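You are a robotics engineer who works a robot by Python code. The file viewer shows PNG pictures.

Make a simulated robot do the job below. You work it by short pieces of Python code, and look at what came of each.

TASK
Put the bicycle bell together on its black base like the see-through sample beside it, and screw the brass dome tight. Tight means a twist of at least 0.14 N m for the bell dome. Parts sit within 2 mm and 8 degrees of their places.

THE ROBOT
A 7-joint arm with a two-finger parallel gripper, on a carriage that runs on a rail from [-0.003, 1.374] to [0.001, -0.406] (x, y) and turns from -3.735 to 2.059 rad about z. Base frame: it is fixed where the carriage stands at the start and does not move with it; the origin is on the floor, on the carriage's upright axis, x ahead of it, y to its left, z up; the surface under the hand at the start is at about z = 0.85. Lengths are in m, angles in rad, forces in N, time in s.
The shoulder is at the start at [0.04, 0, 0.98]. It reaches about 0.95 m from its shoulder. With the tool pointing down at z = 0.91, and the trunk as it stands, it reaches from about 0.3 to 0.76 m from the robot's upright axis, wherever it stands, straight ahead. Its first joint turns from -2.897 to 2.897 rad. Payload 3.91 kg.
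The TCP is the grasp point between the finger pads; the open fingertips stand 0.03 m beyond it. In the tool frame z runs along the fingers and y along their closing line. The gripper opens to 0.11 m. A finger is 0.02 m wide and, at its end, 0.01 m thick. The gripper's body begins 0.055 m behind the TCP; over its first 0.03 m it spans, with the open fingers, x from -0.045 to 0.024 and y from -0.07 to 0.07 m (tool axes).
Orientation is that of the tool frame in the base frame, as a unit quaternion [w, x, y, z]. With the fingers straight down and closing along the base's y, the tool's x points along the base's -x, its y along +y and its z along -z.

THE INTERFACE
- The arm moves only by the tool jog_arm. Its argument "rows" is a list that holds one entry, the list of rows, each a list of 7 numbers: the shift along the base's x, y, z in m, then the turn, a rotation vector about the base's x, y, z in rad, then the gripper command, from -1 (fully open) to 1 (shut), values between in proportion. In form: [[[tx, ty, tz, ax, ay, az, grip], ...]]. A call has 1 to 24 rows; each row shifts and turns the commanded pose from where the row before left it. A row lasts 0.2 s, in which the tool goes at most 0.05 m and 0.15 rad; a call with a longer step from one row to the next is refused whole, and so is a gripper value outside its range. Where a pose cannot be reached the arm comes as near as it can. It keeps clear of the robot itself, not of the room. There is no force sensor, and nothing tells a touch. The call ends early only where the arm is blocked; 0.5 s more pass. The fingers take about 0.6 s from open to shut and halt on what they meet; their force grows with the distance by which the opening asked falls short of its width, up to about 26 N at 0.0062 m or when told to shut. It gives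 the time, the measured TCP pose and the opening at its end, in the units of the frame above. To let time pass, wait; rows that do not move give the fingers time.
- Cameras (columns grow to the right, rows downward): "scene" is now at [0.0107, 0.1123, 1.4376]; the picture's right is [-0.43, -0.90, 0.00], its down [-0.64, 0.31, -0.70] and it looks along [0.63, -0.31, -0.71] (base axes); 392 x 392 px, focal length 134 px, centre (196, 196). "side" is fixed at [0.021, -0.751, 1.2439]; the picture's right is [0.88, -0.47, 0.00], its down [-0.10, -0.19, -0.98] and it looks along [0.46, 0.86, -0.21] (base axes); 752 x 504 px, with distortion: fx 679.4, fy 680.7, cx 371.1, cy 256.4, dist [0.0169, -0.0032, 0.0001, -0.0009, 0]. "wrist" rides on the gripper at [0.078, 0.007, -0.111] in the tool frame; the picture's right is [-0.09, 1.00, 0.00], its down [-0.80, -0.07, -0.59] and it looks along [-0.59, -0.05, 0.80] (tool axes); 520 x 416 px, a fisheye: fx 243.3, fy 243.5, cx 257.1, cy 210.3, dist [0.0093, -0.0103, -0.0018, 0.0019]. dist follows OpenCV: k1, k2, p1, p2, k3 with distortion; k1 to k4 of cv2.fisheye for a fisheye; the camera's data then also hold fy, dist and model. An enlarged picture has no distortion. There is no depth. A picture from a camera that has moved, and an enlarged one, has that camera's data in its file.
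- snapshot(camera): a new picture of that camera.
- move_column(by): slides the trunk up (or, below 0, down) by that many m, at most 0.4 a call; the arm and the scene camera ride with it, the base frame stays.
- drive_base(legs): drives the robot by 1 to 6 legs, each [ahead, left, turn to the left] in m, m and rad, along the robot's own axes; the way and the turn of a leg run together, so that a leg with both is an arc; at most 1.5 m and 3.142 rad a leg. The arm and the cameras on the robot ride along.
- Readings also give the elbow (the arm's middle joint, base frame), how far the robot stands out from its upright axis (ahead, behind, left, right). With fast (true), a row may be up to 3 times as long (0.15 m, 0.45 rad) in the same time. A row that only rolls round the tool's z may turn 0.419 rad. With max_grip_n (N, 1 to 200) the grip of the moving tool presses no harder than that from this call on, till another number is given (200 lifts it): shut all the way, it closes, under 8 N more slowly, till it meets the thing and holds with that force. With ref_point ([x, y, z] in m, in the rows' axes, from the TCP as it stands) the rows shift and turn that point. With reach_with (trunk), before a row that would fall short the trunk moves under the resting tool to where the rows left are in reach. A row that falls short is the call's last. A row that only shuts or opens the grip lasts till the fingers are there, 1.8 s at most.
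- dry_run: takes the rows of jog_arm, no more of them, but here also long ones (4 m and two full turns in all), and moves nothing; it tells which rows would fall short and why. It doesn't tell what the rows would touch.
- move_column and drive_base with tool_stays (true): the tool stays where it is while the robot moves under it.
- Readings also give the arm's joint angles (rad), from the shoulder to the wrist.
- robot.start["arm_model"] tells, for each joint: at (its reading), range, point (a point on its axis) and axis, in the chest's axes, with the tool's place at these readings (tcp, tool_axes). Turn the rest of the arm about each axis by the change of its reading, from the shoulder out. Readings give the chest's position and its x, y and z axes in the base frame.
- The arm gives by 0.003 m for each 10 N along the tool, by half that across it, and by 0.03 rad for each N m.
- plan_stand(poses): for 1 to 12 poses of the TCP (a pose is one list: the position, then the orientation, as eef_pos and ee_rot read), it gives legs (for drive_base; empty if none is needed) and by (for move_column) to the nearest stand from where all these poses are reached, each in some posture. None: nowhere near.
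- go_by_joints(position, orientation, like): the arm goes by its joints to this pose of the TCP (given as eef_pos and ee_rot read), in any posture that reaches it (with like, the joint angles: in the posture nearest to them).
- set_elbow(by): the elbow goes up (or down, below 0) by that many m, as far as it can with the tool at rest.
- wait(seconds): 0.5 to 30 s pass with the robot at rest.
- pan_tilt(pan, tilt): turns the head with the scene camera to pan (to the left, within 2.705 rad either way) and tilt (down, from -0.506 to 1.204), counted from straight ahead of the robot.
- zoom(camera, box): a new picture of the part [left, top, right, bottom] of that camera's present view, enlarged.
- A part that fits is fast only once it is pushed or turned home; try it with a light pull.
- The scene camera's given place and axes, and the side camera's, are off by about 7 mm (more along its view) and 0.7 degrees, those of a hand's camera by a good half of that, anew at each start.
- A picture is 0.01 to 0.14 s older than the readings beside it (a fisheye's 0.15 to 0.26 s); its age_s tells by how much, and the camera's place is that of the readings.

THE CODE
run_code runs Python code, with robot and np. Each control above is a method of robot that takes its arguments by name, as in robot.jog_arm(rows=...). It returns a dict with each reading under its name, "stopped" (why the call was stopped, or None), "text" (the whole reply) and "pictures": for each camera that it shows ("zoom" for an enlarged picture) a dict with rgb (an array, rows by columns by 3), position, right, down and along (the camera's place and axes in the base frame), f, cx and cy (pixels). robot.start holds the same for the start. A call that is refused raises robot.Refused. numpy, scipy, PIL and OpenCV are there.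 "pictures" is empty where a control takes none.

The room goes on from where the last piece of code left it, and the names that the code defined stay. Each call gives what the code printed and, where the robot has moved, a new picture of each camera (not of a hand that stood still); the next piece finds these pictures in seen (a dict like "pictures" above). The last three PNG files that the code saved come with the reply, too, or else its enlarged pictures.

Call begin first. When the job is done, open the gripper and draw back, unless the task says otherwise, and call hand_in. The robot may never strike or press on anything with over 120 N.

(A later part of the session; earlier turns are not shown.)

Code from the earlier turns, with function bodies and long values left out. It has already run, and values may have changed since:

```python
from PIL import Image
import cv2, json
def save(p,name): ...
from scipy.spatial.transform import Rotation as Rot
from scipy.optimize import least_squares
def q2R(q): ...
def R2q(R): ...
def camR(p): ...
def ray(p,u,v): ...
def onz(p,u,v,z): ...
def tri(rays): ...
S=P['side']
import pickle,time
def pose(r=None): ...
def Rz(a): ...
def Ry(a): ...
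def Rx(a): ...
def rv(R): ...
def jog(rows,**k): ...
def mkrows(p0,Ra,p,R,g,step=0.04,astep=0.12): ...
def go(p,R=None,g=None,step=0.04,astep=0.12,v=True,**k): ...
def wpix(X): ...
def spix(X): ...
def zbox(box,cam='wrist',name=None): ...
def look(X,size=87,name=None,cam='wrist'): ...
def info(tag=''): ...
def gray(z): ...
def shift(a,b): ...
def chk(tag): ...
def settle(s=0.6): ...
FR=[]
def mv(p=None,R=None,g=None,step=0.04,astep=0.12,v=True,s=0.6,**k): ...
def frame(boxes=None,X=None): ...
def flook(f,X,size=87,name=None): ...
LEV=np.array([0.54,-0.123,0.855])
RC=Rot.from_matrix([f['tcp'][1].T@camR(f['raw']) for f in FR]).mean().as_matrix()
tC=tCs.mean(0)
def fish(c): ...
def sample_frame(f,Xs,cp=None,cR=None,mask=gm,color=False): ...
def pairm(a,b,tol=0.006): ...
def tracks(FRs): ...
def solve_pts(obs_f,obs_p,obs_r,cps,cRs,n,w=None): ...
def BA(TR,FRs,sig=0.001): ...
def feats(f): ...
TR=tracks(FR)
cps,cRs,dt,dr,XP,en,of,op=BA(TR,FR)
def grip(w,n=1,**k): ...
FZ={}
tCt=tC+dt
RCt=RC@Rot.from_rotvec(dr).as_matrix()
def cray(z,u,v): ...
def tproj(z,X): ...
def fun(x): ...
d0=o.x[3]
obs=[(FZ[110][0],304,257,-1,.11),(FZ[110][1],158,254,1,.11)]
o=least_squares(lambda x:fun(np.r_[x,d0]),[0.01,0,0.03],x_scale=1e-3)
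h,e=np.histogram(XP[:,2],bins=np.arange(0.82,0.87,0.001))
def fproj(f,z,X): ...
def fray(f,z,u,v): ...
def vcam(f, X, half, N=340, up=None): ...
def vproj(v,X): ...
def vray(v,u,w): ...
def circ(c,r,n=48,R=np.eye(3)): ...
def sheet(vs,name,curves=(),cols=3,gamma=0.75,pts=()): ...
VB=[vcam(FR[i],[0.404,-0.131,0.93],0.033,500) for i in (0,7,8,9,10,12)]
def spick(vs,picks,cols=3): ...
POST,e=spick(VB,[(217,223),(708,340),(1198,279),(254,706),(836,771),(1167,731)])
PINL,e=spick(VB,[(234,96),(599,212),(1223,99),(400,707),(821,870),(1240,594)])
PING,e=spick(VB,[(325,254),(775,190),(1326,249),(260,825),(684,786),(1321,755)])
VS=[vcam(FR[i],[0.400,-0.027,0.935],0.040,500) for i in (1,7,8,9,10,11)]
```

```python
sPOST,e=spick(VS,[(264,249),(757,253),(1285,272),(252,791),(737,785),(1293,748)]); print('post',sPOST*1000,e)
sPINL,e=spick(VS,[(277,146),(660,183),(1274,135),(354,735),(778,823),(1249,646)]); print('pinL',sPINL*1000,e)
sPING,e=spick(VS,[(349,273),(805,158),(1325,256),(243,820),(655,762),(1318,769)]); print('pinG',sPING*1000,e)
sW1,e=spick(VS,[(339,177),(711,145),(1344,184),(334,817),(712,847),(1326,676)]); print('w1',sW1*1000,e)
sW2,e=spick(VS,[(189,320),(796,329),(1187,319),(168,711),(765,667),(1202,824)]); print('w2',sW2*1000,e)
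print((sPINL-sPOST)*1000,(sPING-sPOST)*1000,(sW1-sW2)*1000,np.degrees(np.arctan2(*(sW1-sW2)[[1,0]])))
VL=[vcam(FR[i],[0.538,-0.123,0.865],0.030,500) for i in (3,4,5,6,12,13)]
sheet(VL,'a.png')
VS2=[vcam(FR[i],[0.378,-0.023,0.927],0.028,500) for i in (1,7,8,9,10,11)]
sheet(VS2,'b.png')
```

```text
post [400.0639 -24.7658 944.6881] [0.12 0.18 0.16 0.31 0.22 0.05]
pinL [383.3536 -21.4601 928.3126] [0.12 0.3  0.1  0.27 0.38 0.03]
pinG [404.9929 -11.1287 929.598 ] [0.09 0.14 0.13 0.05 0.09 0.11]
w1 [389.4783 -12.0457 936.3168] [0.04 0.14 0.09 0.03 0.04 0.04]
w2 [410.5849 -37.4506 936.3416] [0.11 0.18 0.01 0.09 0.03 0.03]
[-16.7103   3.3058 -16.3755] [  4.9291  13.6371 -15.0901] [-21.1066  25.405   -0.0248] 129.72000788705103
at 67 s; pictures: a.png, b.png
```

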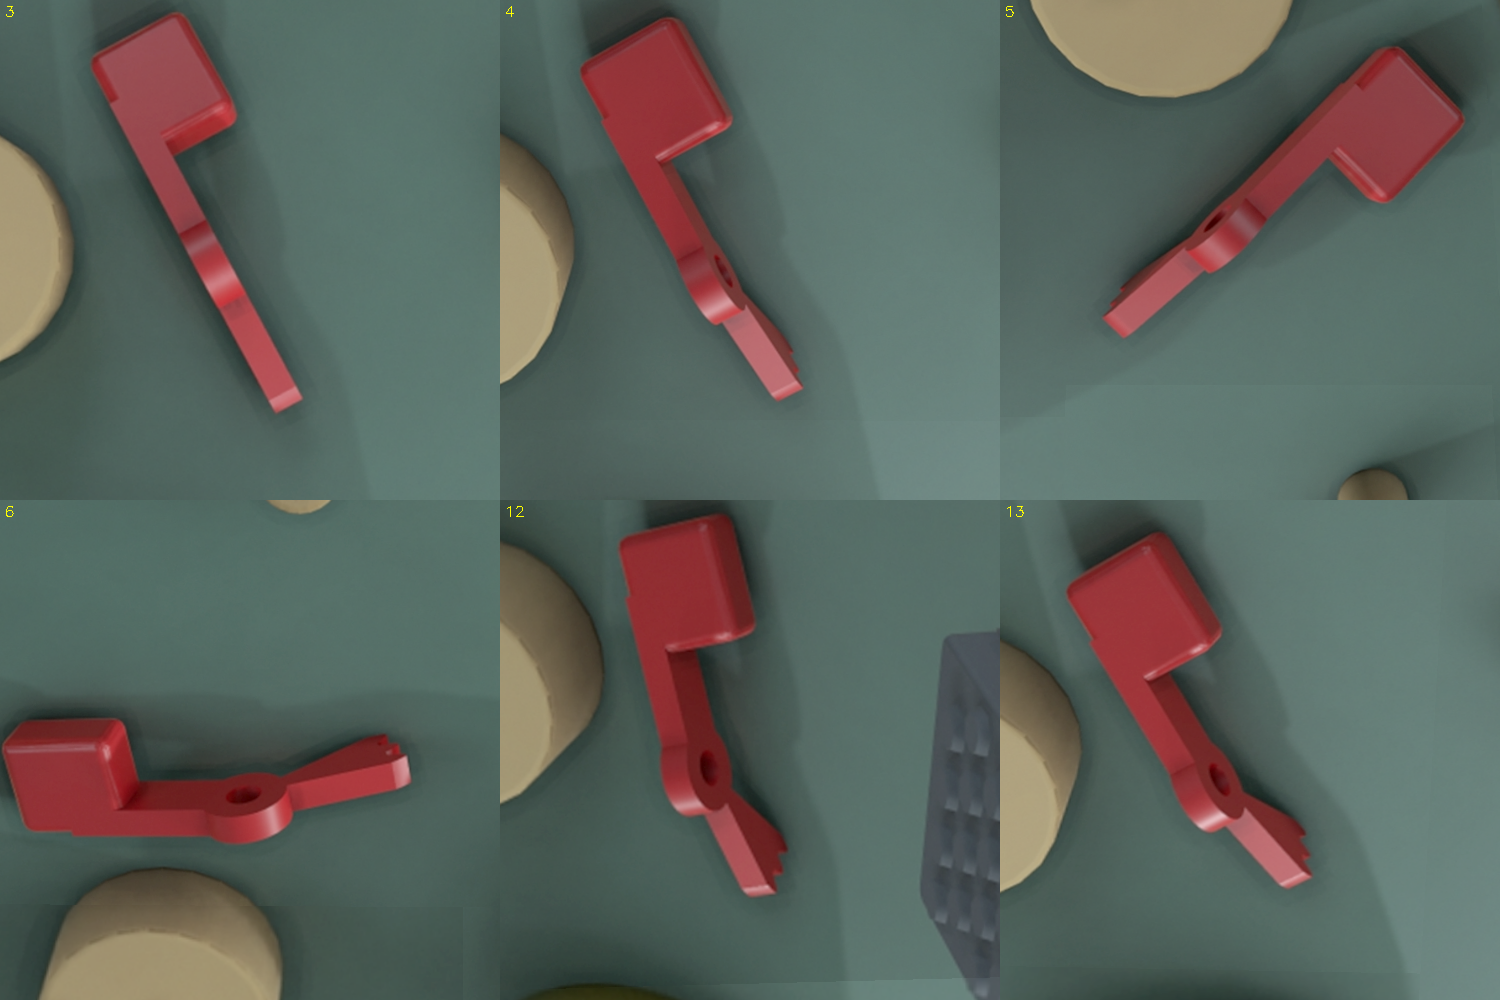

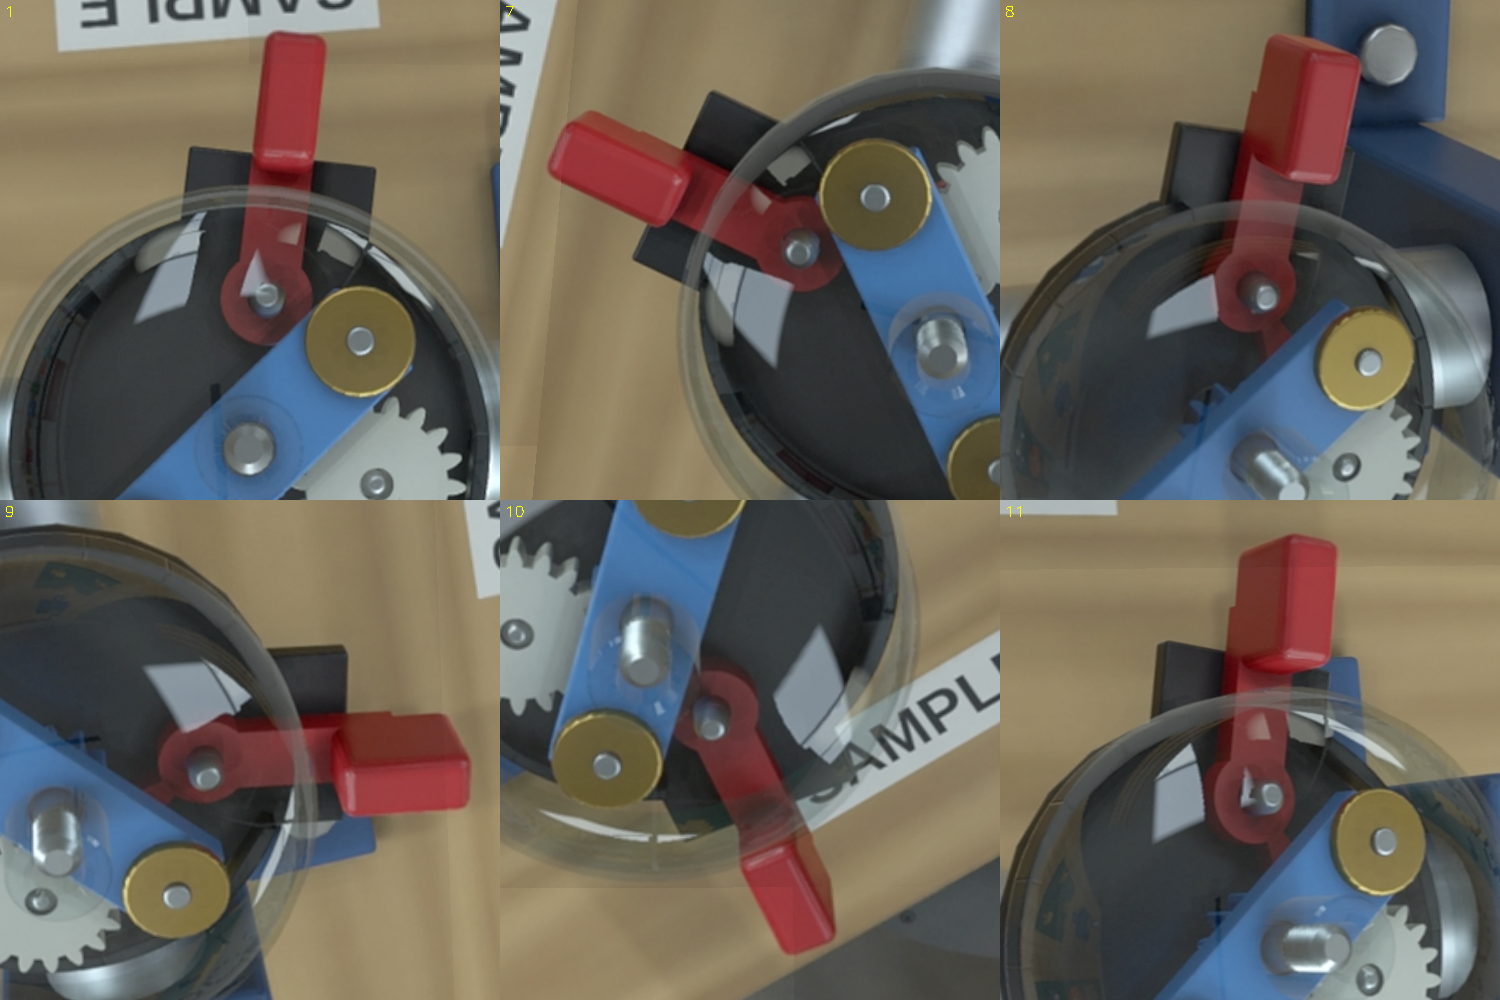

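```python
# map descriptors: inlier observations
flat=[x for t in TR for x in t]
good=(en<0.0012); cnt=np.bincount(op[good],minlength=len(TR))
sel=np.where(good&(cnt[op]>=3))[0]
MAP={'de':np.array([FR[flat[k][0]]['de'][flat[k][1]] for k in sel]),'ka':np.array([FR[flat[k][0]]['ka'][flat[k][1]] for k in sel]),'pid':op[sel],'X':XP[op[sel]]}
# drop points on the loose parts
mm=~((MAP['X'][:,0]>0.515)&(MAP['X'][:,0]<0.66)&(MAP['X'][:,1]>-0.17)&(MAP['X'][:,1]<0.028)&(MAP['X'][:,2]>0.859))
MAP={k:v[mm] for k,v in MAP.items()}
print(len(MAP['de']),len(set(MAP['pid'])))
def localize(f,gate=0.02,sp=0.0008,sr=0.0015,v=True):
    cp0,cR0=f['cp'].copy(),f['cR'].copy()
    c=(MAP['X']-cp0)@cR0; c/=np.linalg.norm(c,axis=1,keepdims=True)
    cosang=c@f['kr'].T
    D=np.sqrt(np.maximum((MAP['de']**2).sum(1)[:,None]+(f['de']**2).sum(1)[None]-2*MAP['de']@f['de'].T,0))
    da=np.abs((MAP['ka'][:,None]-f['ka'][None]+180)%360-180)
    D[(cosang<np.cos(gate))|(da>20)]=1e9
    j=D.argmin(1); d=D.min(1); best={}
    for i in np.where(d<230)[0]:
        k=MAP['pid'][i]
        if k not in best or d[i]<d[best[k]]: best[k]=i
    I=np.array(list(best.values()),int)
    if len(I)<6: print('few matches',len(I)); return f
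    X=MAP['X'][I]; r=f['kr'][j[I]]; w=np.ones(len(I))
    def err(x):
        c=(X-cp0-x[:3])@(Rot.from_rotvec(x[3:]).as_matrix()@cR0); c/=np.linalg.norm(c,axis=1,keepdims=True); return c-r
    x=np.zeros(6)
    for sc in (0.01,0.005,0.002,0.001,0.0007,0.0007,0.0007):
        x=least_squares(lambda x:np.r_[(err(x)*w[:,None]).ravel()/0.0006,x[:3]/sp,x[3:]/sr],x,x_scale=1e-3).x
        e=np.linalg.norm(err(x),axis=1); w=1/(1+(e/sc)**2)
    f['cp']=cp0+x[:3]; f['cR']=Rot.from_rotvec(x[3:]).as_matrix()@cR0; f['ninl']=int((e<0.0015).sum())
    if v: print('loc: n',len(I),'inl',f['ninl'],'med mrad',round(np.median(e)*1000,2),'corr mm',np.round(x[:3]*1000,1),'deg',np.round(np.degrees(x[3:]),2))
    return f
SF={'id':'S','cp':np.array(S['position']),'cR':camR(S),'tiles':[],'mask':None}
for b in ([200,290,400,424],[290,340,470,460],[380,380,560,500],[450,350,630,470],[550,380,750,503],[330,270,520,397]):
    SF['tiles'].append(zbox(b,'side'))
feats(SF); print(len(SF['kr']))
localize(SF,gate=0.03,sp=0.01,sr=0.015); localize(SF,gate=0.005,sp=0.01,sr=0.015)
def sframe(X,size=84,n=1):
    f={'id':'S','cp':SF['cp'],'cR':SF['cR'],'tiles':[]}
    c=(np.array(X)-f['cp'])@f['cR']; u,v=S['f']*c[0]/c[2]+S['cx'],S['fy']*c[1]/c[2]+S['cy']
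    sx=size*1.49; l=np.clip(u-sx/2,0,752-sx); t=np.clip(v-size/2,0,504-size)
    f['tiles'].append(zbox([round(l),round(t),round(l+sx),round(t+size)],'side')); return f
s1=sframe(POST-[0,0,0.01]); s2=sframe(sPOST-[0.01,0,0.01]); s3=sframe(LEV+[0,0,0.01]); s4=sframe([0.549,-0.066,0.868]); s5=sframe([0.545,-0.002,0.868])
sheet([vcam(s1,POST-[0.005,0,0.015],0.035,600),vcam(s2,sPOST-[0.01,0,0.015],0.04,600)],'a.png',cols=2,pts=[POST,PINL,PING,sPOST,sPINL,sW1,sW2])
```

```text
2226 529
4271
loc: n 129 inl 111 med mrad 0.13 corr mm [-0.7  0.   3.9] deg [-0.05 -0.19  0.14]
loc: n 120 inl 112 med mrad 0.12 corr mm [-0. -0. -0.] deg [-0. -0. -0.]
at 67 s; pictures: a.png
```

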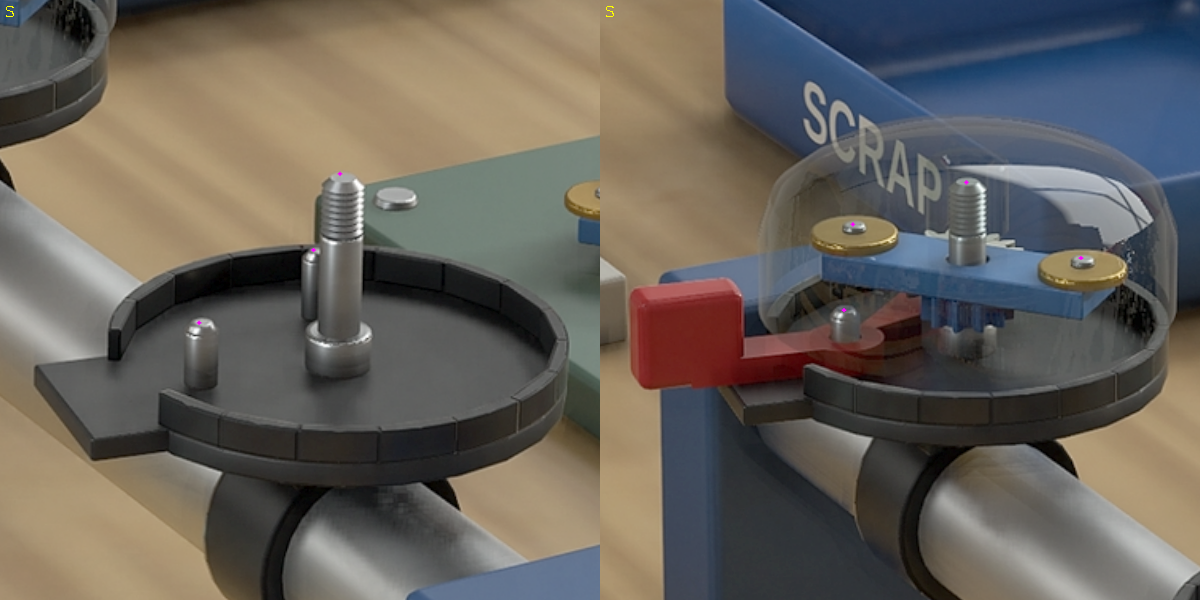

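```python
Lp={}
for n,pk in {'holeT':[(724,270),(243,794),(709,768),(1219,779)],'armend':[(110,101),(604,119),(73,835),(627,598),(1091,641)],
 'inner':[(163,137),(655,160),(118,809),(666,650),(1145,681)],'toothT':[(302,398),(803,387),(409,755),(777,892),(1312,877),(1124,337)],
 'toothB':[(277,412),(779,400),(1103,318),(409,783),(753,896),(1289,888)]}.items():
    X,e=spick(VL,pk); Lp[n]=X; print(n,X*1000,e)
for n,pk in {'scr':None}.items(): pass
vs=[vcam(s3,[0.538,-0.123,0.867],0.028,700),vcam(FR[12],[0.54,-0.122,0.865],0.028,700)]
sheet(vs,'a.png',cols=2,pts=list(Lp.values()))
sheet([vcam(s4,[0.549,-0.066,0.868],0.022,600),vcam(s5,[0.545,-0.002,0.868],0.03,600)],'b.png',cols=2)
```

```text
holeT [ 538.288  -125.946   870.7013] [0.08 0.03 0.1  0.1 ]
armend [ 519.4926 -138.0744  868.5975] [0.15 0.18 0.19 0.14 0.08]
inner [ 524.3177 -132.2785  870.2218] [0.12 0.21 0.09 0.13 0.12]
toothT [ 556.1603 -118.0662  866.2132] [0.06 0.11 0.26 0.13 0.16 0.25]
toothB [ 557.4149 -121.2066  866.5863] [0.15 0.07 0.18 0.33 0.31 0.04]
at 67 s; pictures: a.png, b.png
```

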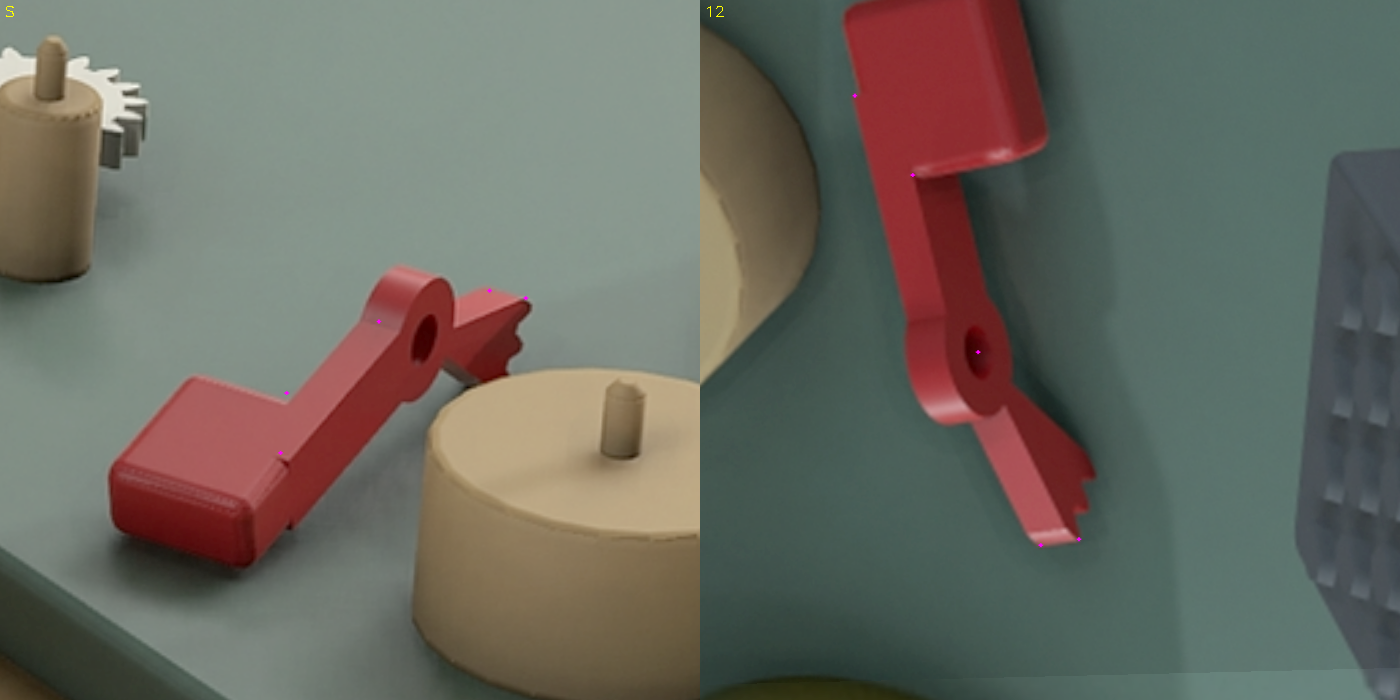

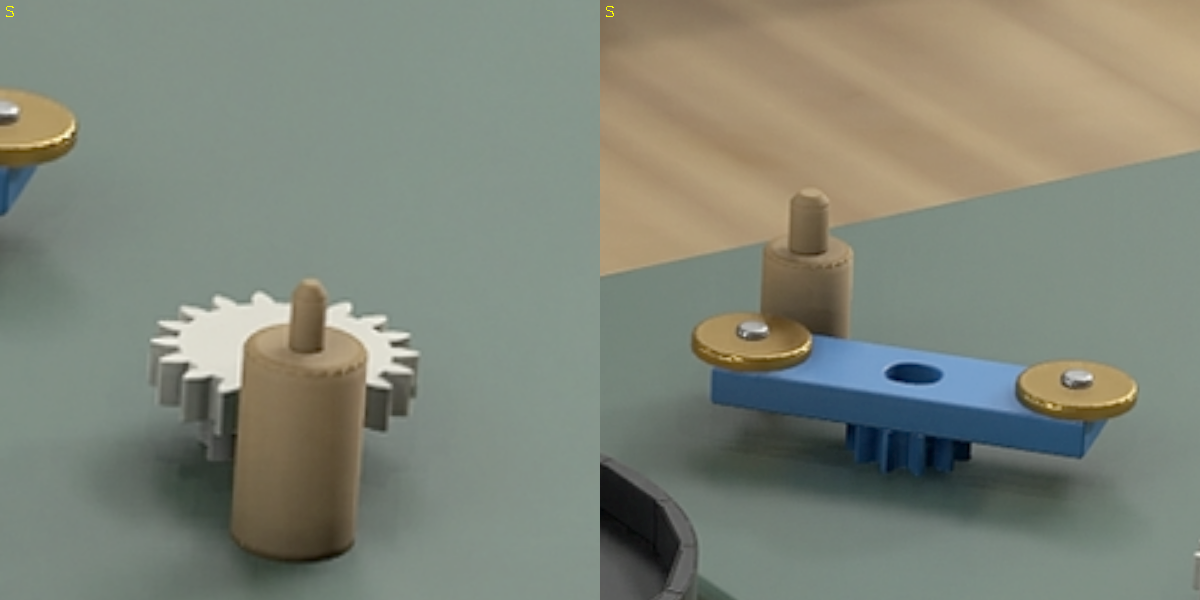

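```python
def prism(xy,w0,w1): xy=np.array(xy,float); return np.vstack([np.c_[xy,np.full(len(xy),w0)],np.c_[xy,np.full(len(xy),w1)]])
def pol(r,a): return [r*np.cos(np.radians(a)),r*np.sin(np.radians(a))]
_sph=np.array([[np.cos(a)*np.cos(b),np.sin(a)*np.cos(b),np.sin(b)] for a in np.radians(np.arange(0,360,30)) for b in np.radians([-90,-60,-30,0,30,60,90])])
LP=dict(Rh=5.2,t=3.8,ua=22.,b=3.4,u0=15.,u1=29.,w1=14.,phi=216.,Rr=18.3,ha=13.5,Rt=20.1,ap=1.5,s0=0.2,s1=3.6,rr=1.2)
def lever_parts(q):
    P=[prism([pol(q['Rh'],a) for a in range(0,360,12)],0,q['t']),prism([(0,-q['b']),(q['ua'],-q['b']),(q['ua'],q['b']),(0,q['b'])],0,q['t'])]
    r=q['rr']; box=prism([(q['u0']+r,-q['b']+r),(q['u1']-r,-q['b']+r),(q['u1']-r,q['b']-r),(q['u0']+r,q['b']-r)],r,q['w1']-r)
    P.append((box[:,None]+r*_sph[None]).reshape(-1,3))
    P.append(prism([pol(q['ap'],q['phi'])]+[pol(q['Rr'],q['phi']+a*q['ha']) for a in (-1,-.5,0,.5,1)],q['s0'],q['s1']))
    for k in (-1,0,1):
        a=q['phi']+9*k; P.append(prism([pol(q['Rr']-.3,a-3.2),pol(q['Rt'],a-0.9),pol(q['Rt'],a+0.9),pol(q['Rr']-.3,a+3.2)],q['s0'],q['s1']))
    return [p/1000 for p in P]
def render(v,parts,p,R,ss=3):
    N=v['N']; m=np.zeros((N*ss,N*ss),np.uint8)
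    for P_ in parts:
        uv=(vproj(v,P_@R.T+p)+0.5)*ss-0.5
        h=cv2.convexHull(np.round(uv*16).astype(np.int32)); cv2.fillConvexPoly(m,h,255,cv2.LINE_8,4)
    return cv2.resize(m,(N,N),interpolation=cv2.INTER_AREA).astype(np.float32)/255
def redmask(v):
    im=v['im'].astype(np.float32); s=(im[...,0]-im[...,1])/(im[...,0]+im[...,1]+10)
    brown=(im[...,1]-im[...,2])/(im[...,1]+im[...,2]+10)
    return np.clip((s-2*np.maximum(brown,0)-0.02)/0.2,0,1)
def fit_sil(vs,masks,partsf,q,free,p,R,wts=None,sig=(3,1.5),prior=None,nfev=12):
    def un(x):
        qq=dict(q); 
        for k,n in enumerate(free): qq[n]=q[n]+x[6+k]
        return qq,p+x[:3]/1000,Rot.from_rotvec(np.radians(x[3:6])*3).as_matrix()@R
    x=np.zeros(6+len(free))
    for sg in sig:
        def fun(x):
            qq,pp,RR=un(x); parts=partsf(qq); o=[]
            for k,(v,m) in enumerate(zip(vs,masks)):
                d=render(v,parts,pp,RR)-m
                if wts is not None: d=d*wts[k]
                o.append(cv2.GaussianBlur(d,(0,0),sg)[::2,::2].ravel())
            o.append(x*0.1)
            if prior: o.append(prior(pp,RR))
            return np.concatenate(o)
        def jac(x):
            J=[]
            for k in range(len(x)):
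                e=np.zeros(len(x)); e[k]=0.12; J.append((fun(x+e)-fun(x-e))/0.24)
            return np.array(J).T
        for it in range(nfev):
            r=fun(x); J=jac(x); dx=-np.linalg.solve(J.T@J,J.T@r); x=x+dx
            if np.abs(dx).max()<0.03: break
    print('cost',float((fun(x)**2).sum()))
    return un(x)
def outline(vs,parts,p,R,name,cols=3,scale=1,pts=(),curves=()):
    out=[]
    for v in vs:
        w=dict(v)
        if scale!=1:
            w['N']=v['N']*scale; w['k']=v['k']/scale; w['im']=cv2.resize(v['im'],None,fx=scale,fy=scale,interpolation=cv2.INTER_CUBIC)
        m=(render(w,parts,p,R)>0.5).astype(np.uint8); e=m-cv2.erode(m,np.ones((3,3),np.uint8)); im=w['im'].copy(); im[e>0]=(0,255,0); w['im']=im; out.append(w)
    sheet(out,name,cols=cols,pts=pts,curves=curves)
w_=np.array([-0.40,0.916,0]); u_=np.array([-0.89,-0.39,-0.25]); u_/=np.linalg.norm(u_); v_=np.cross(w_,u_)
RL=np.stack([u_,v_,w_],1); U,_,Vt=np.linalg.svd(RL); RL=U@Vt; pL=Lp['holeT']-RL[:,2]*0.0038
vs=[vcam(FR[i],[0.536,-0.126,0.866],0.032,250) for i in (3,4,5,6,11,12,13)]+[vcam(s3,[0.536,-0.126,0.866],0.032,250)]
ms=[redmask(v) for v in vs]
wt=[np.ones((250,250),np.float32) for v in vs]; wt[-1][125:,150:]=0
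t0=time.time(); LP,pL,RL=fit_sil(vs,ms,lever_parts,LP,list(LP),pL,RL,wt,nfev=6); print(time.time()-t0)
print({k:round(v,2) for k,v in LP.items()},pL*1000,RL)
outline(vs,lever_parts(LP),pL,RL,'a.png',cols=4,scale=2)
print('lowest',[round(float((P_@RL.T+pL)[:,2].min()*1000),2) for P_ in lever_parts(LP)])
```

```text
cost 485.2490564644501
3.5159435272216797
{'Rh': np.float64(5.24), 't': np.float64(3.46), 'ua': np.float64(21.76), 'b': np.float64(3.72), 'u0': np.float64(14.51), 'u1': np.float64(29.18), 'w1': np.float64(13.01), 'phi': np.float64(216.56), 'Rr': np.float64(18.17), 'ha': np.float64(13.09), 'Rt': np.float64(19.69), 'ap': np.float64(-1.85), 's0': np.float64(0.13), 's1': np.float64(3.59), 'rr': np.float64(1.82)} [ 540.0379 -129.2545  870.3179] [[-0.8827 -0.235  -0.4071]
 [-0.4011 -0.075   0.913 ]
 [-0.245   0.9691 -0.028 ]]
lowest [865.0, 861.28, 859.7, 859.68, 865.12, 862.44, 859.71]
at 67 s; pictures: a.png
```

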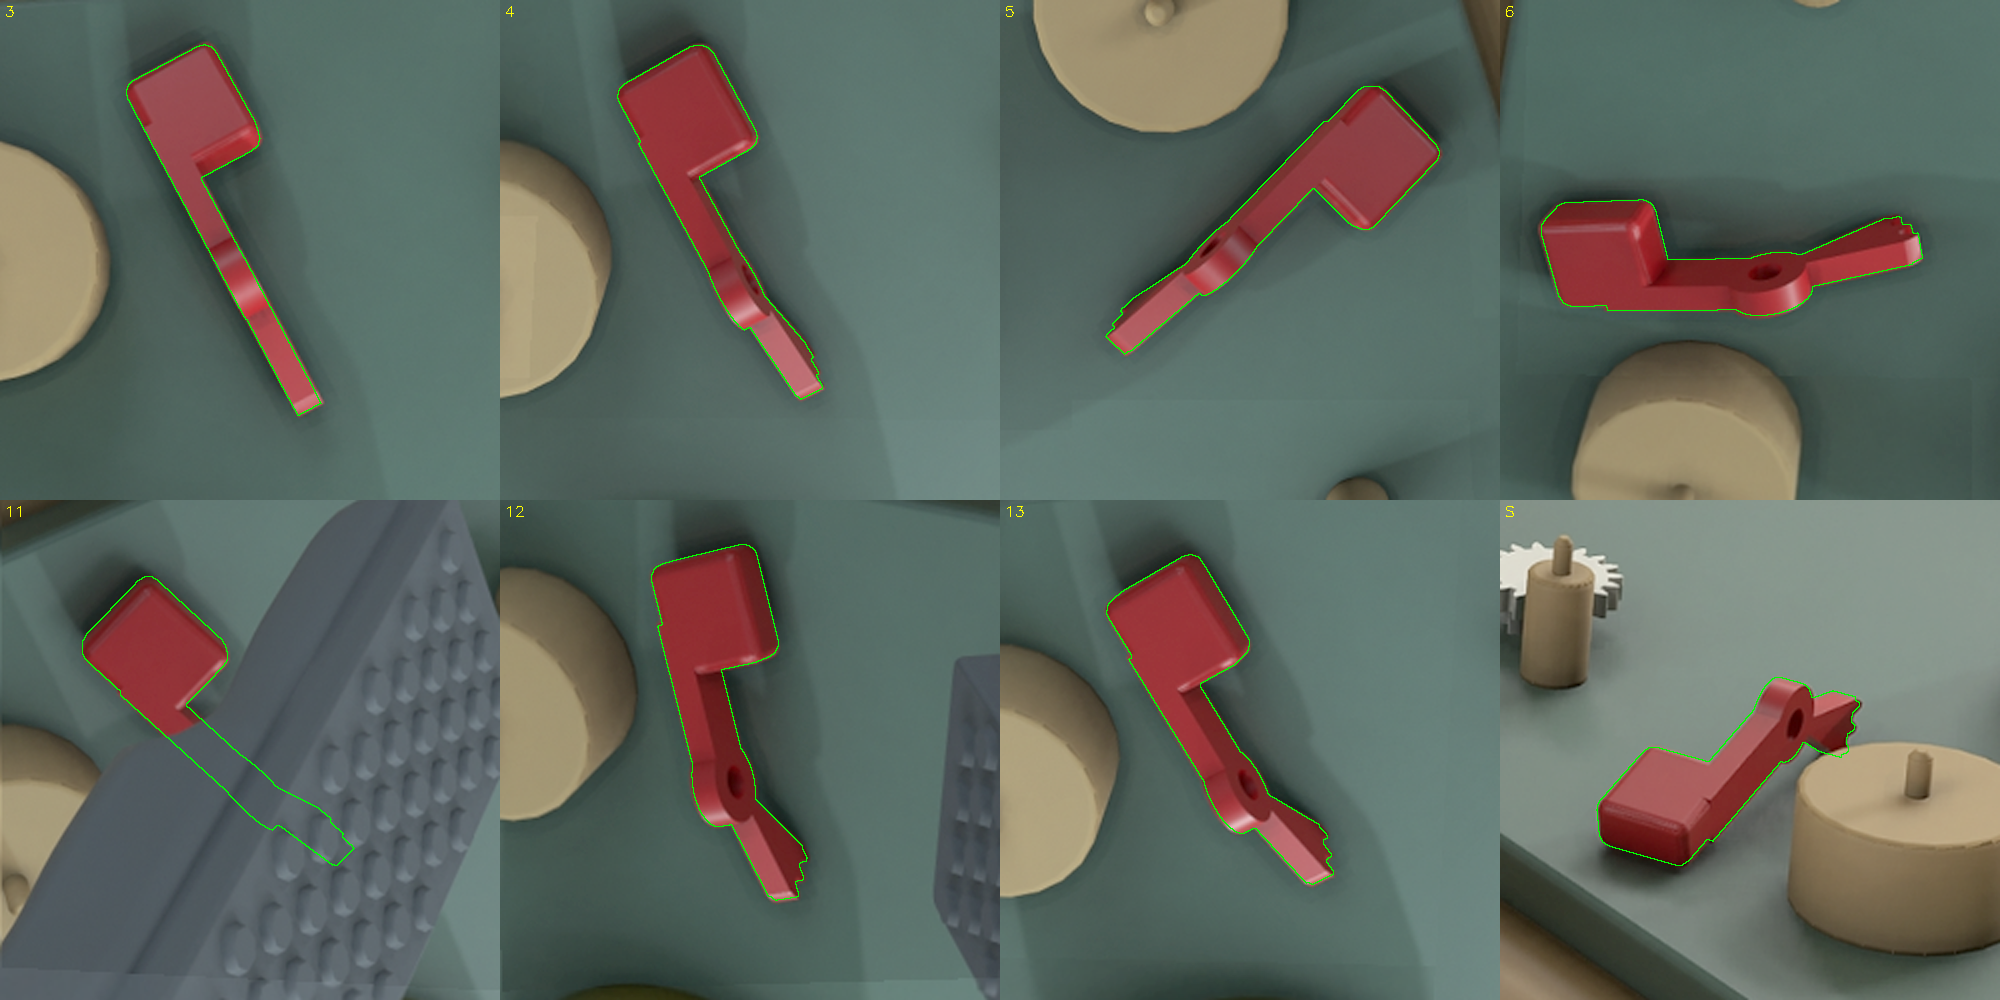

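```python
keep=[0,1,2,3,5,6,7]
LP,pL,RL=fit_sil([vs[k] for k in keep],[ms[k] for k in keep],lever_parts,LP,list(LP),pL,RL,[wt[k] for k in keep],sig=(2,1.2),nfev=8)
print({k:round(float(v),2) for k,v in LP.items()},pL*1000,RL)
print('lowest',[round(float((P_@RL.T+pL)[:,2].min()*1000),2) for P_ in lever_parts(LP)])
# sample lever: only the part outside the dome
vs2=[vcam(FR[i],[0.370,-0.019,0.925],0.025,250) for i in (1,7,8,9,10,11)]+[vcam(s2,[0.370,-0.019,0.925],0.025,250)]
ms2=[redmask(v) for v in vs2]
pS=np.array([sPINL[0],sPINL[1],0.9205]); RS=Rz(169)
wt2=[]
for v in vs2:
    m=render(v,[prism([(17,-8),(33,-8),(33,8),(17,8)],-2,16)/1000],pS,RS); wt2.append(m)
_,pS,RS=fit_sil(vs2,ms2,lever_parts,LP,[],pS,RS,wt2)
print(pS*1000,Rot.from_matrix(RS).as_euler('ZYX',degrees=True))
outline(vs2,lever_parts(LP),pS,RS,'a.png',cols=4,scale=2)
VT=[vcam(FR[i],[0.545,-0.035,0.868],0.062,600) for i in (2,4,5,6,11,13)]
sheet(VT,'b.png')
```

```text
cost 37.615180403878504
{'Rh': 5.21, 't': 3.63, 'ua': 22.28, 'b': 3.62, 'u0': 14.5, 'u1': 29.14, 'w1': 13.01, 'phi': 215.48, 'Rr': 17.71, 'ha': 12.15, 'Rt': 19.59, 'ap': -1.33, 's0': 0.04, 's1': 3.83, 'rr': 1.73} [ 540.0556 -129.396   870.16  ] [[-0.8849 -0.2244 -0.4083]
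 [-0.3952 -0.1025  0.9128]
 [-0.2466  0.9691  0.002 ]]
lowest [864.96, 861.16, 859.9, 860.42, 865.54, 862.79, 860.04]
cost 374.1539651400227
[384.0952 -21.9323 922.3009] [167.1903   3.1175  -2.4678]
at 67 s; pictures: a.png, b.png
```

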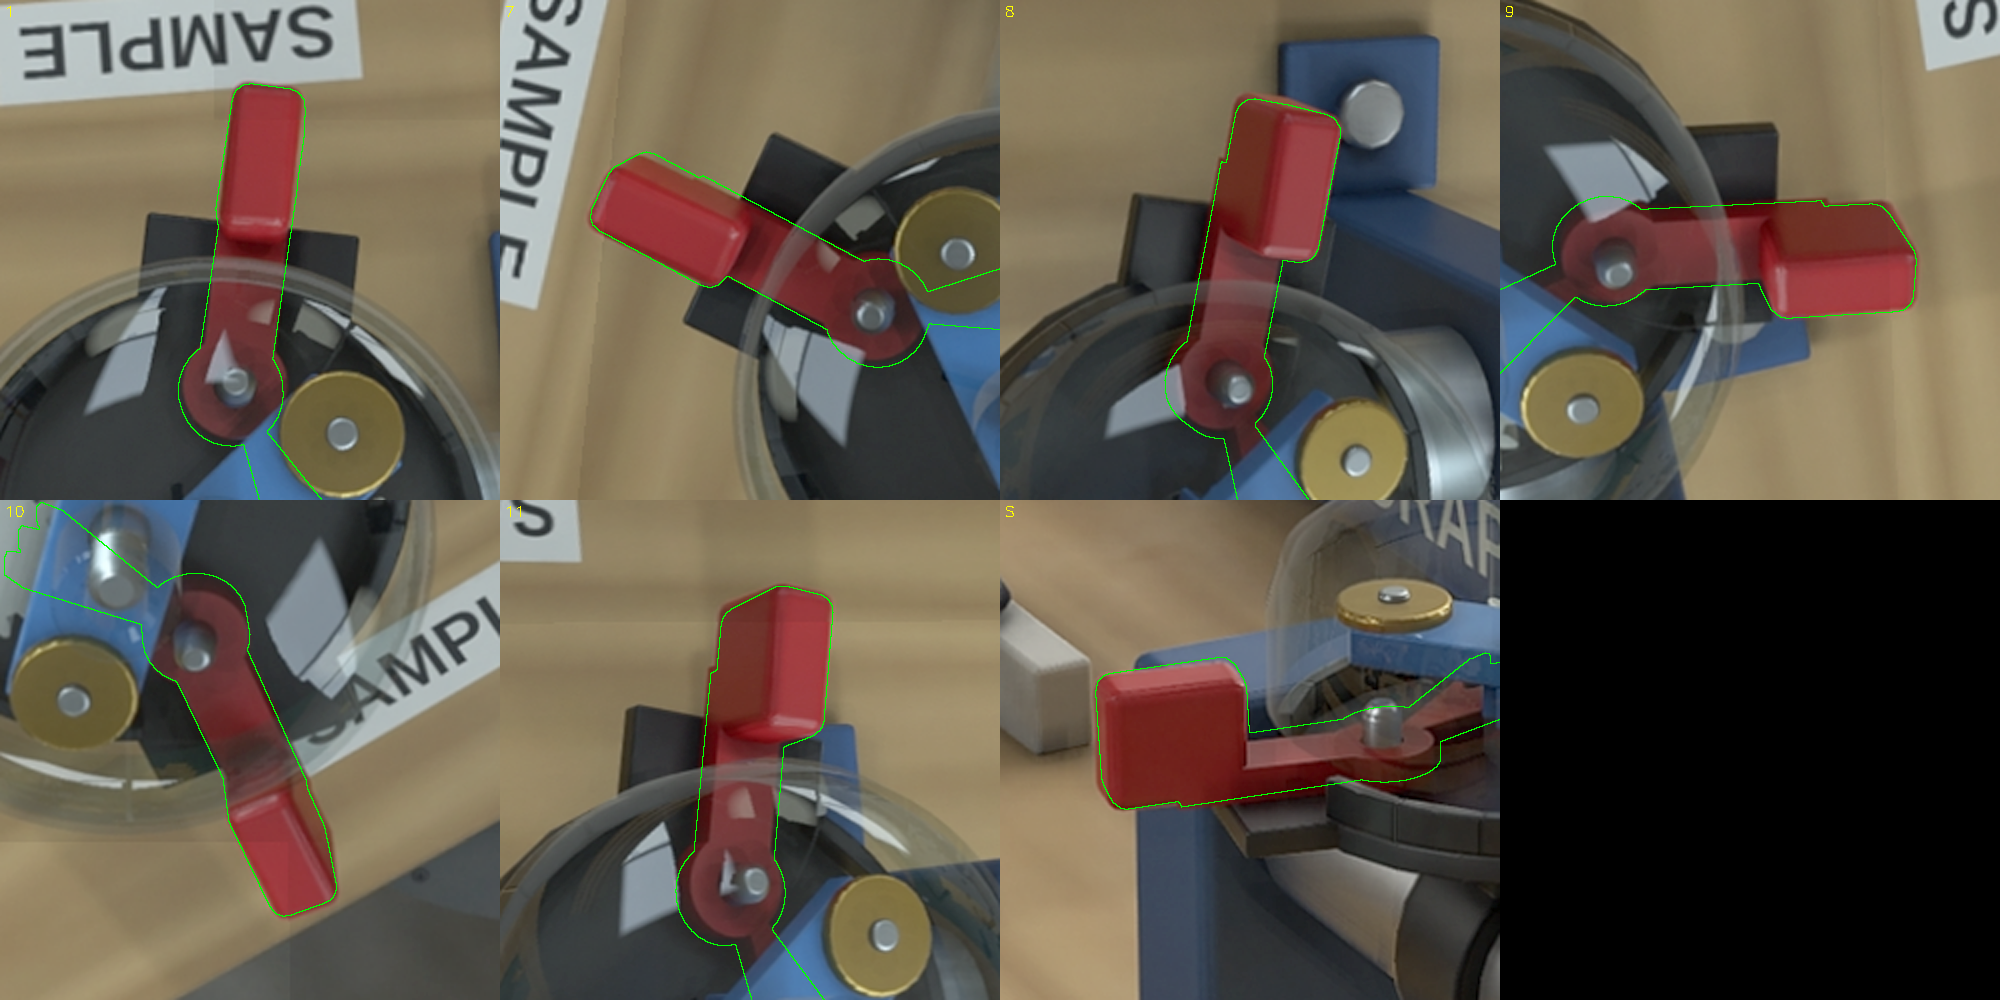

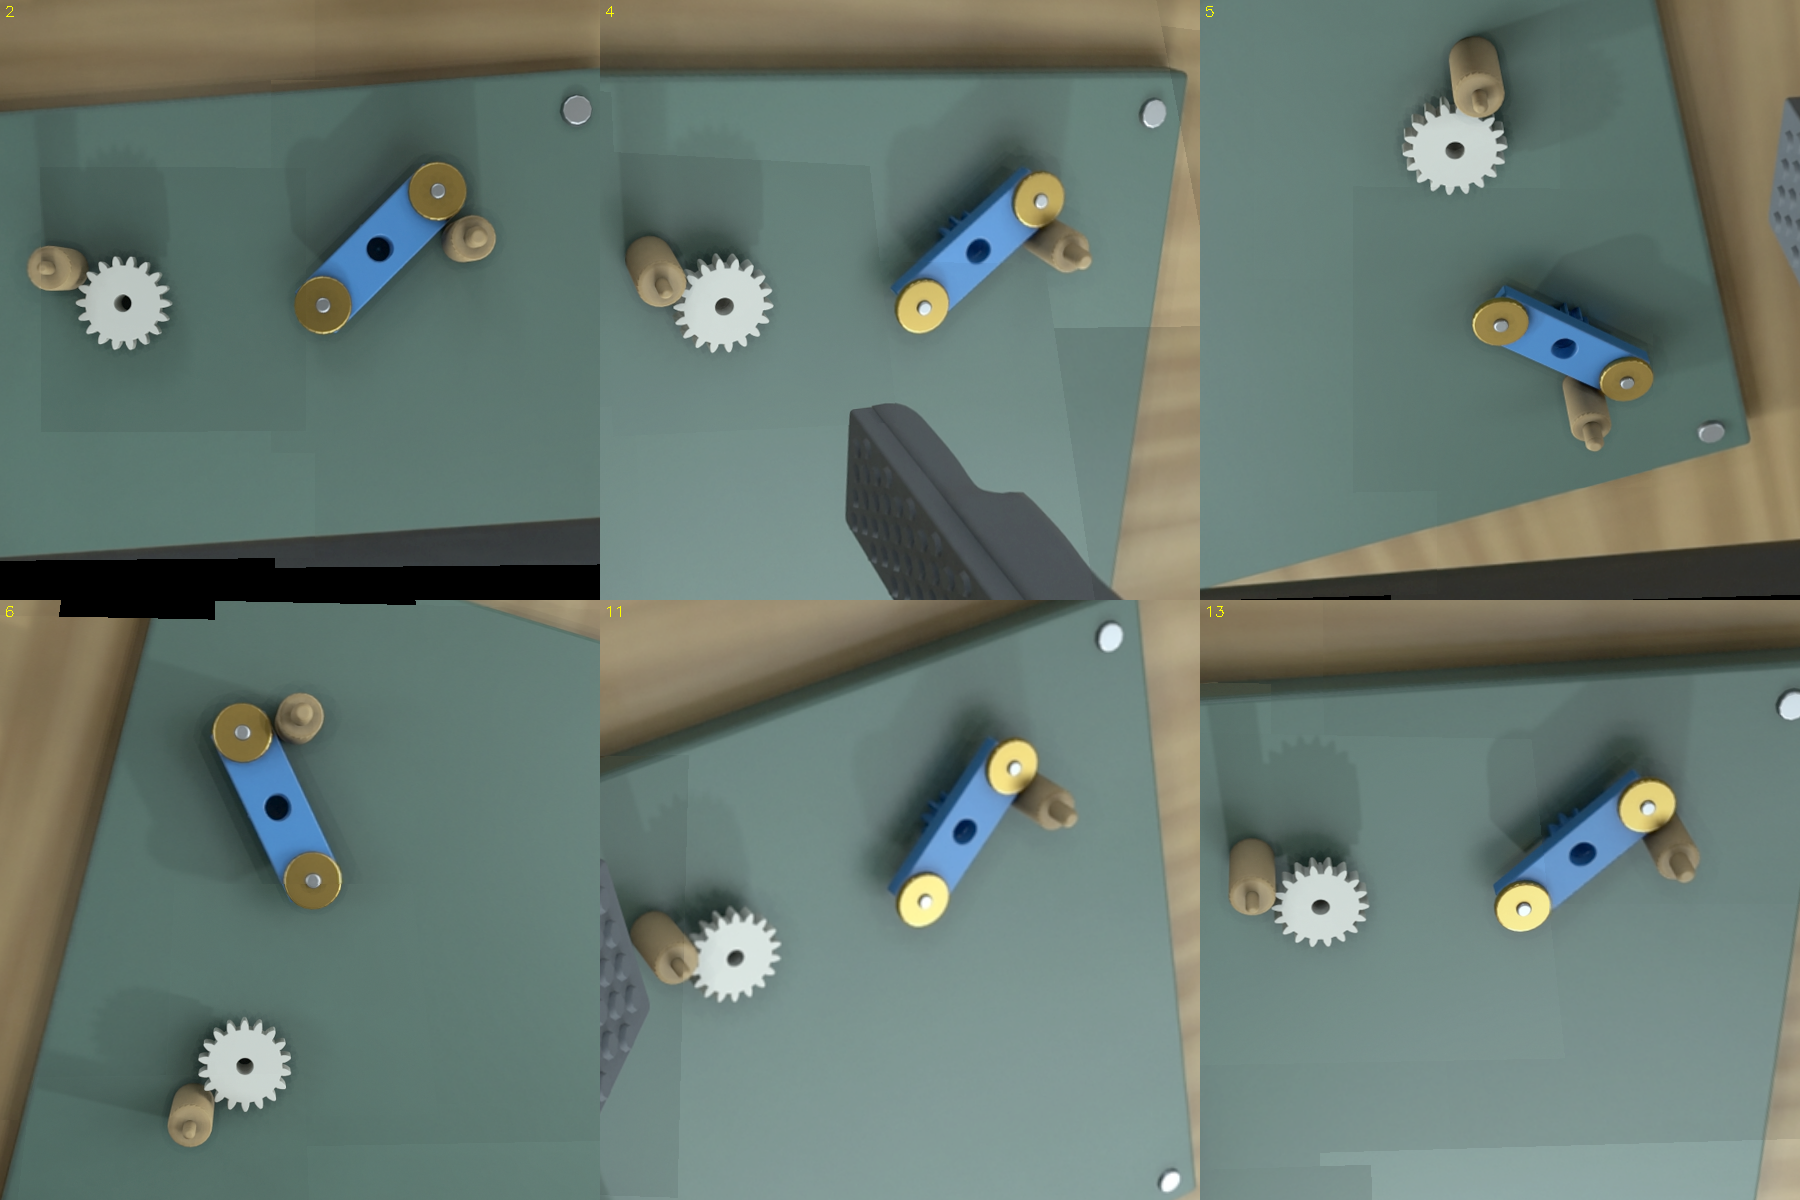

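```python
T={}
for n,pk in {'gear':[(122.5,302.5),(724,306.5),(1455,150),(245,1066),(735.5,958),(1320.5,907)],
 'rot':[(379.5,249),(978,251),(1563.5,348),(277.5,807),(965,831.5),(1582.5,853.5)],
 'w1':[(438,190.5),(1041,201),(1627,383),(242.5,732.5),(1015,768),(1648,807.5)],
 'w2':[(323,305),(924,308),(1501,325.5),(313,881),(925.5,901.5),(1524,909)],
 'gs':[(44,267),(664,292),(1481,108),(188,1133),(682,972),(1251,909)],
 'rs':[(479,237),(1085,263),(1595,444),(304,712),(1071,821),(1686,875)],
 'screw':[(577,109),(1155,113),(1712,432),(1111,637),(1791,705)]}.items():
    X,e=spick(VT,pk); T[n]=X; print(n,X*1000,e)
print('rotor dir',np.degrees(np.arctan2(*(T['w1']-T['w2'])[[1,0]])))
VD=[vcam(FR[i],[0.585,-0.14,0.868],0.075,600) for i in (4,5,6,12,13)]+[vcam(SF,[0.585,-0.14,0.868],0.075,600)]
sheet(VD,'b.png')
```

```text
gear [543.1428 -71.6606 868.1007] [0.06 0.07 0.09 0.12 0.04 0.02]
rot [535.6435 -17.823  868.0195] [0.1  0.05 0.07 0.06 0.06 0.1 ]
w1 [524.7575  -5.381  870.3937] [0.07 0.07 0.14 0.14 0.   0.11]
w2 [546.366  -30.3311 870.4093] [0.1  0.08 0.13 0.15 0.03 0.1 ]
gs [535.0352 -84.6204 879.186 ] [0.26 0.19 0.32 0.04 0.35 0.2 ]
rs [535.2034   0.4898 880.3831] [0.2  0.25 0.37 0.09 0.3  0.2 ]
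screw [508.7947  26.2149 861.0496] [0.17 0.16 0.02 0.09 0.36]
rotor dir 130.8948495127013
at 67 s; pictures: b.png
```

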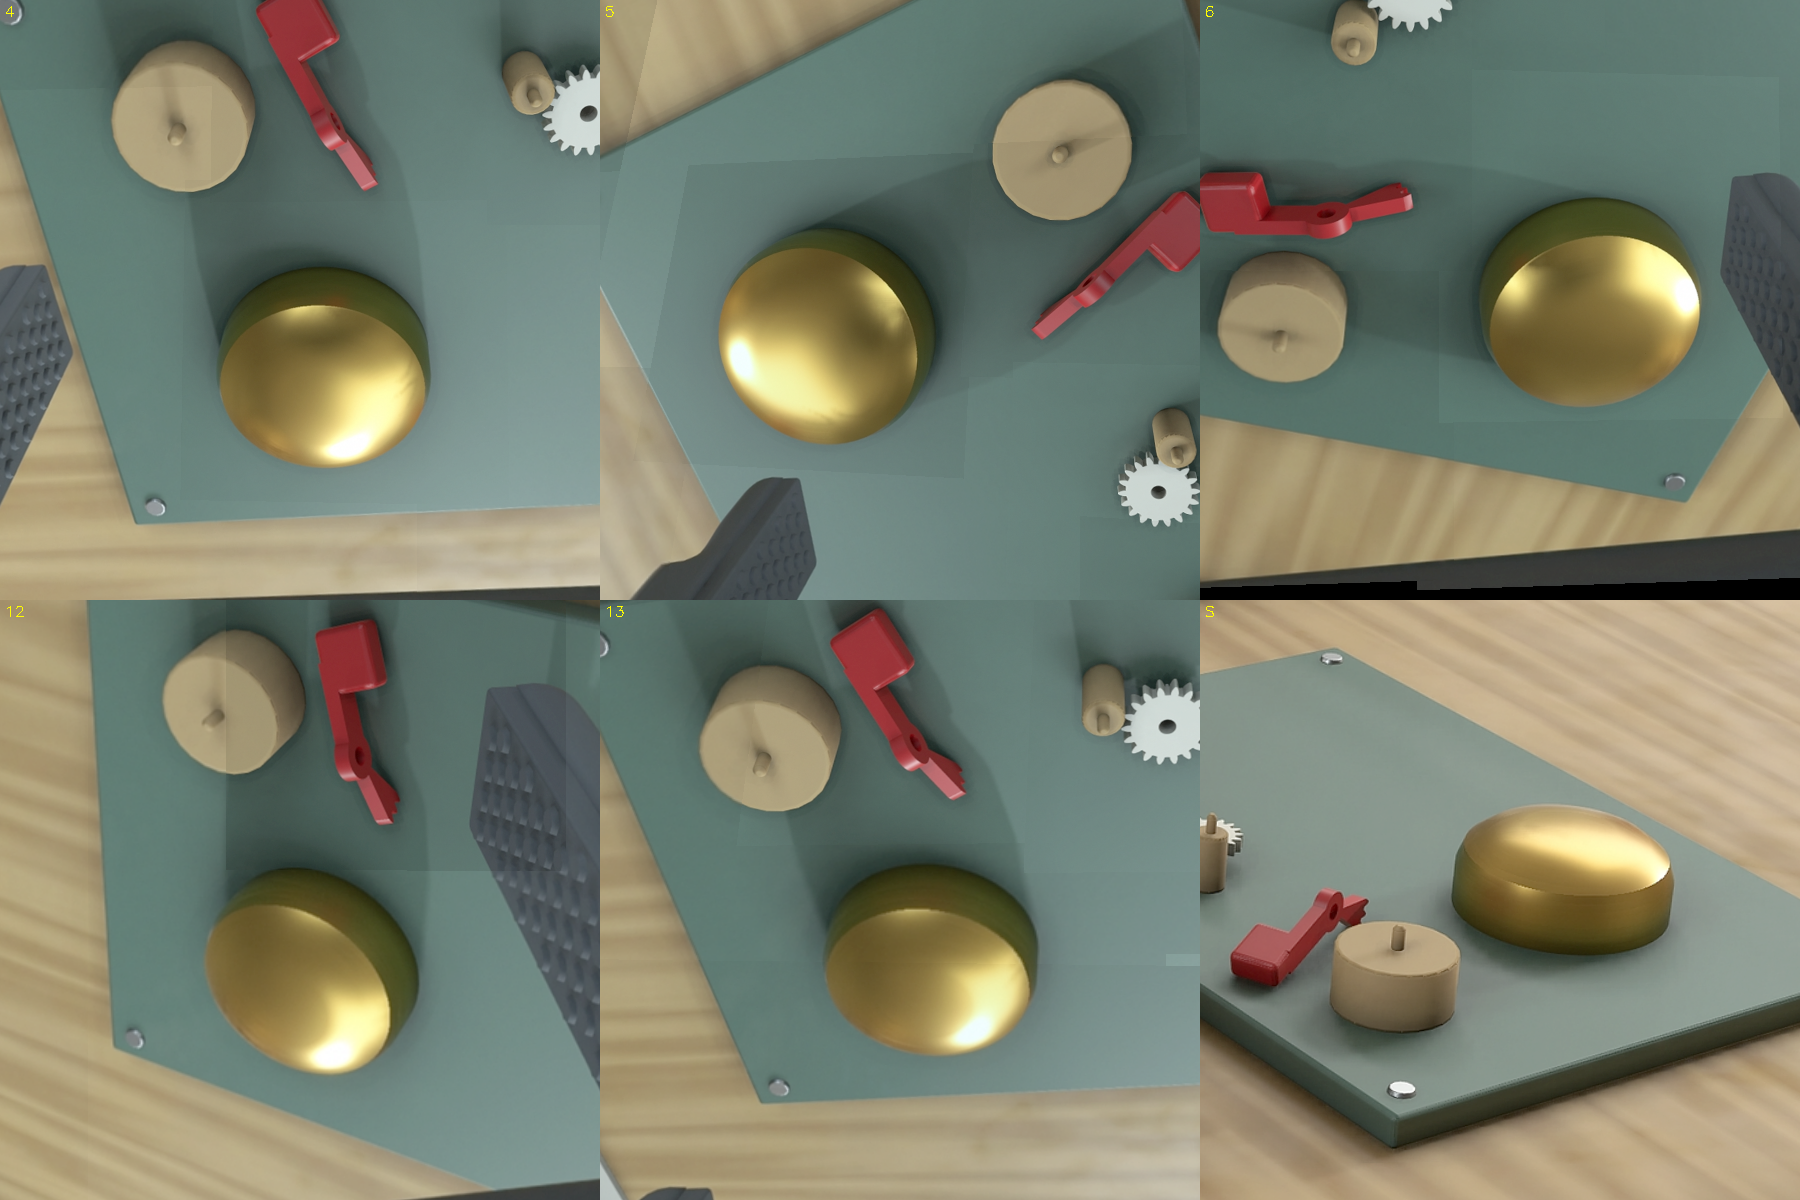

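```python
X,e=spick(VD,[(176,137),(1059,156),(1279,346),(208,722),(760,770),(1398,927)]); T['bs']=X; print('bigstand pin top',X*1000,e)
X,e=spick(VD,[(137,523),(1687,501),(114,1047),(762,1102)]); print('tray corner',X*1000,e); ZT=X[2]
DC=np.array([0.6030,-0.1335,0.860])
def cyl(c,r,z0,z1): return [circ([c[0],c[1],z0],r),circ([c[0],c[1],z1],r)]
def dome_parts(q):
    pts=[]
    for r,h in [(q['R'],0),(q['R'],q['h1']),(q['R2'],q['h2']),(q['R2']*0.8,q['h2']+(q['H']-q['h2'])*q['k']),(q['R2']*0.45,q['h2']+(q['H']-q['h2'])*0.87),(q['R2']*0.1,q['H'])]:
        pts+= [pol(r,a)+[h] for a in range(0,360,10)]
    return [np.array(pts)/1000]
def goldmask(v):
    im=v['im'].astype(np.float32); s=(im[...,1]-im[...,2])/(im[...,1]+im[...,2]+10); s2=(im[...,0]-im[...,2])/(im[...,0]+im[...,2]+10)
    return np.maximum(np.clip((s2+0.03)/0.2,0,1),np.clip((im[...,0]-170)/30,0,1))
vd=[vcam(FR[i],[0.603,-0.1335,0.87],0.036,240) for i in (4,5,6,12,13)]+[vcam(SF,[0.603,-0.1335,0.87],0.036,240)]
md=[goldmask(v) for v in vd]
DP=dict(R=28.5,h1=9,R2=27.5,h2=16,H=26,k=0.5)
wd=[cv2.dilate(render(v,dome_parts(DP),DC,np.eye(3)),np.ones((21,21),np.uint8)) for v in vd]
DP,pD,RD=fit_sil(vd,md,dome_parts,DP,list(DP),DC,np.eye(3),wd,prior=lambda p,R:np.degrees(rv(R))*100,nfev=8)
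print(DP,pD*1000)
outline(vd,dome_parts(DP),pD,RD,'a.png',scale=2)
sheet(VD,'b.png',curves=cyl(T['bs'],0.016,0.860,0.875))
```

```text
bigstand pin top [ 535.1222 -159.4599  879.636 ] [0.19 0.12 0.27 0.46 0.14 0.38]
tray corner [ 669.812  -203.7949  858.6682] [0.19 0.07 0.26 0.06]
cost 83.93975197057304
{'R': np.float64(27.598033311518293), 'h1': np.float64(10.515418631804195), 'R2': np.float64(26.445541421546853), 'h2': np.float64(15.992490536018398), 'H': np.float64(22.39207574367216), 'k': np.float64(0.6283245573562253)} [ 608.5587 -136.952   859.072 ]
at 67 s; pictures: a.png, b.png
```

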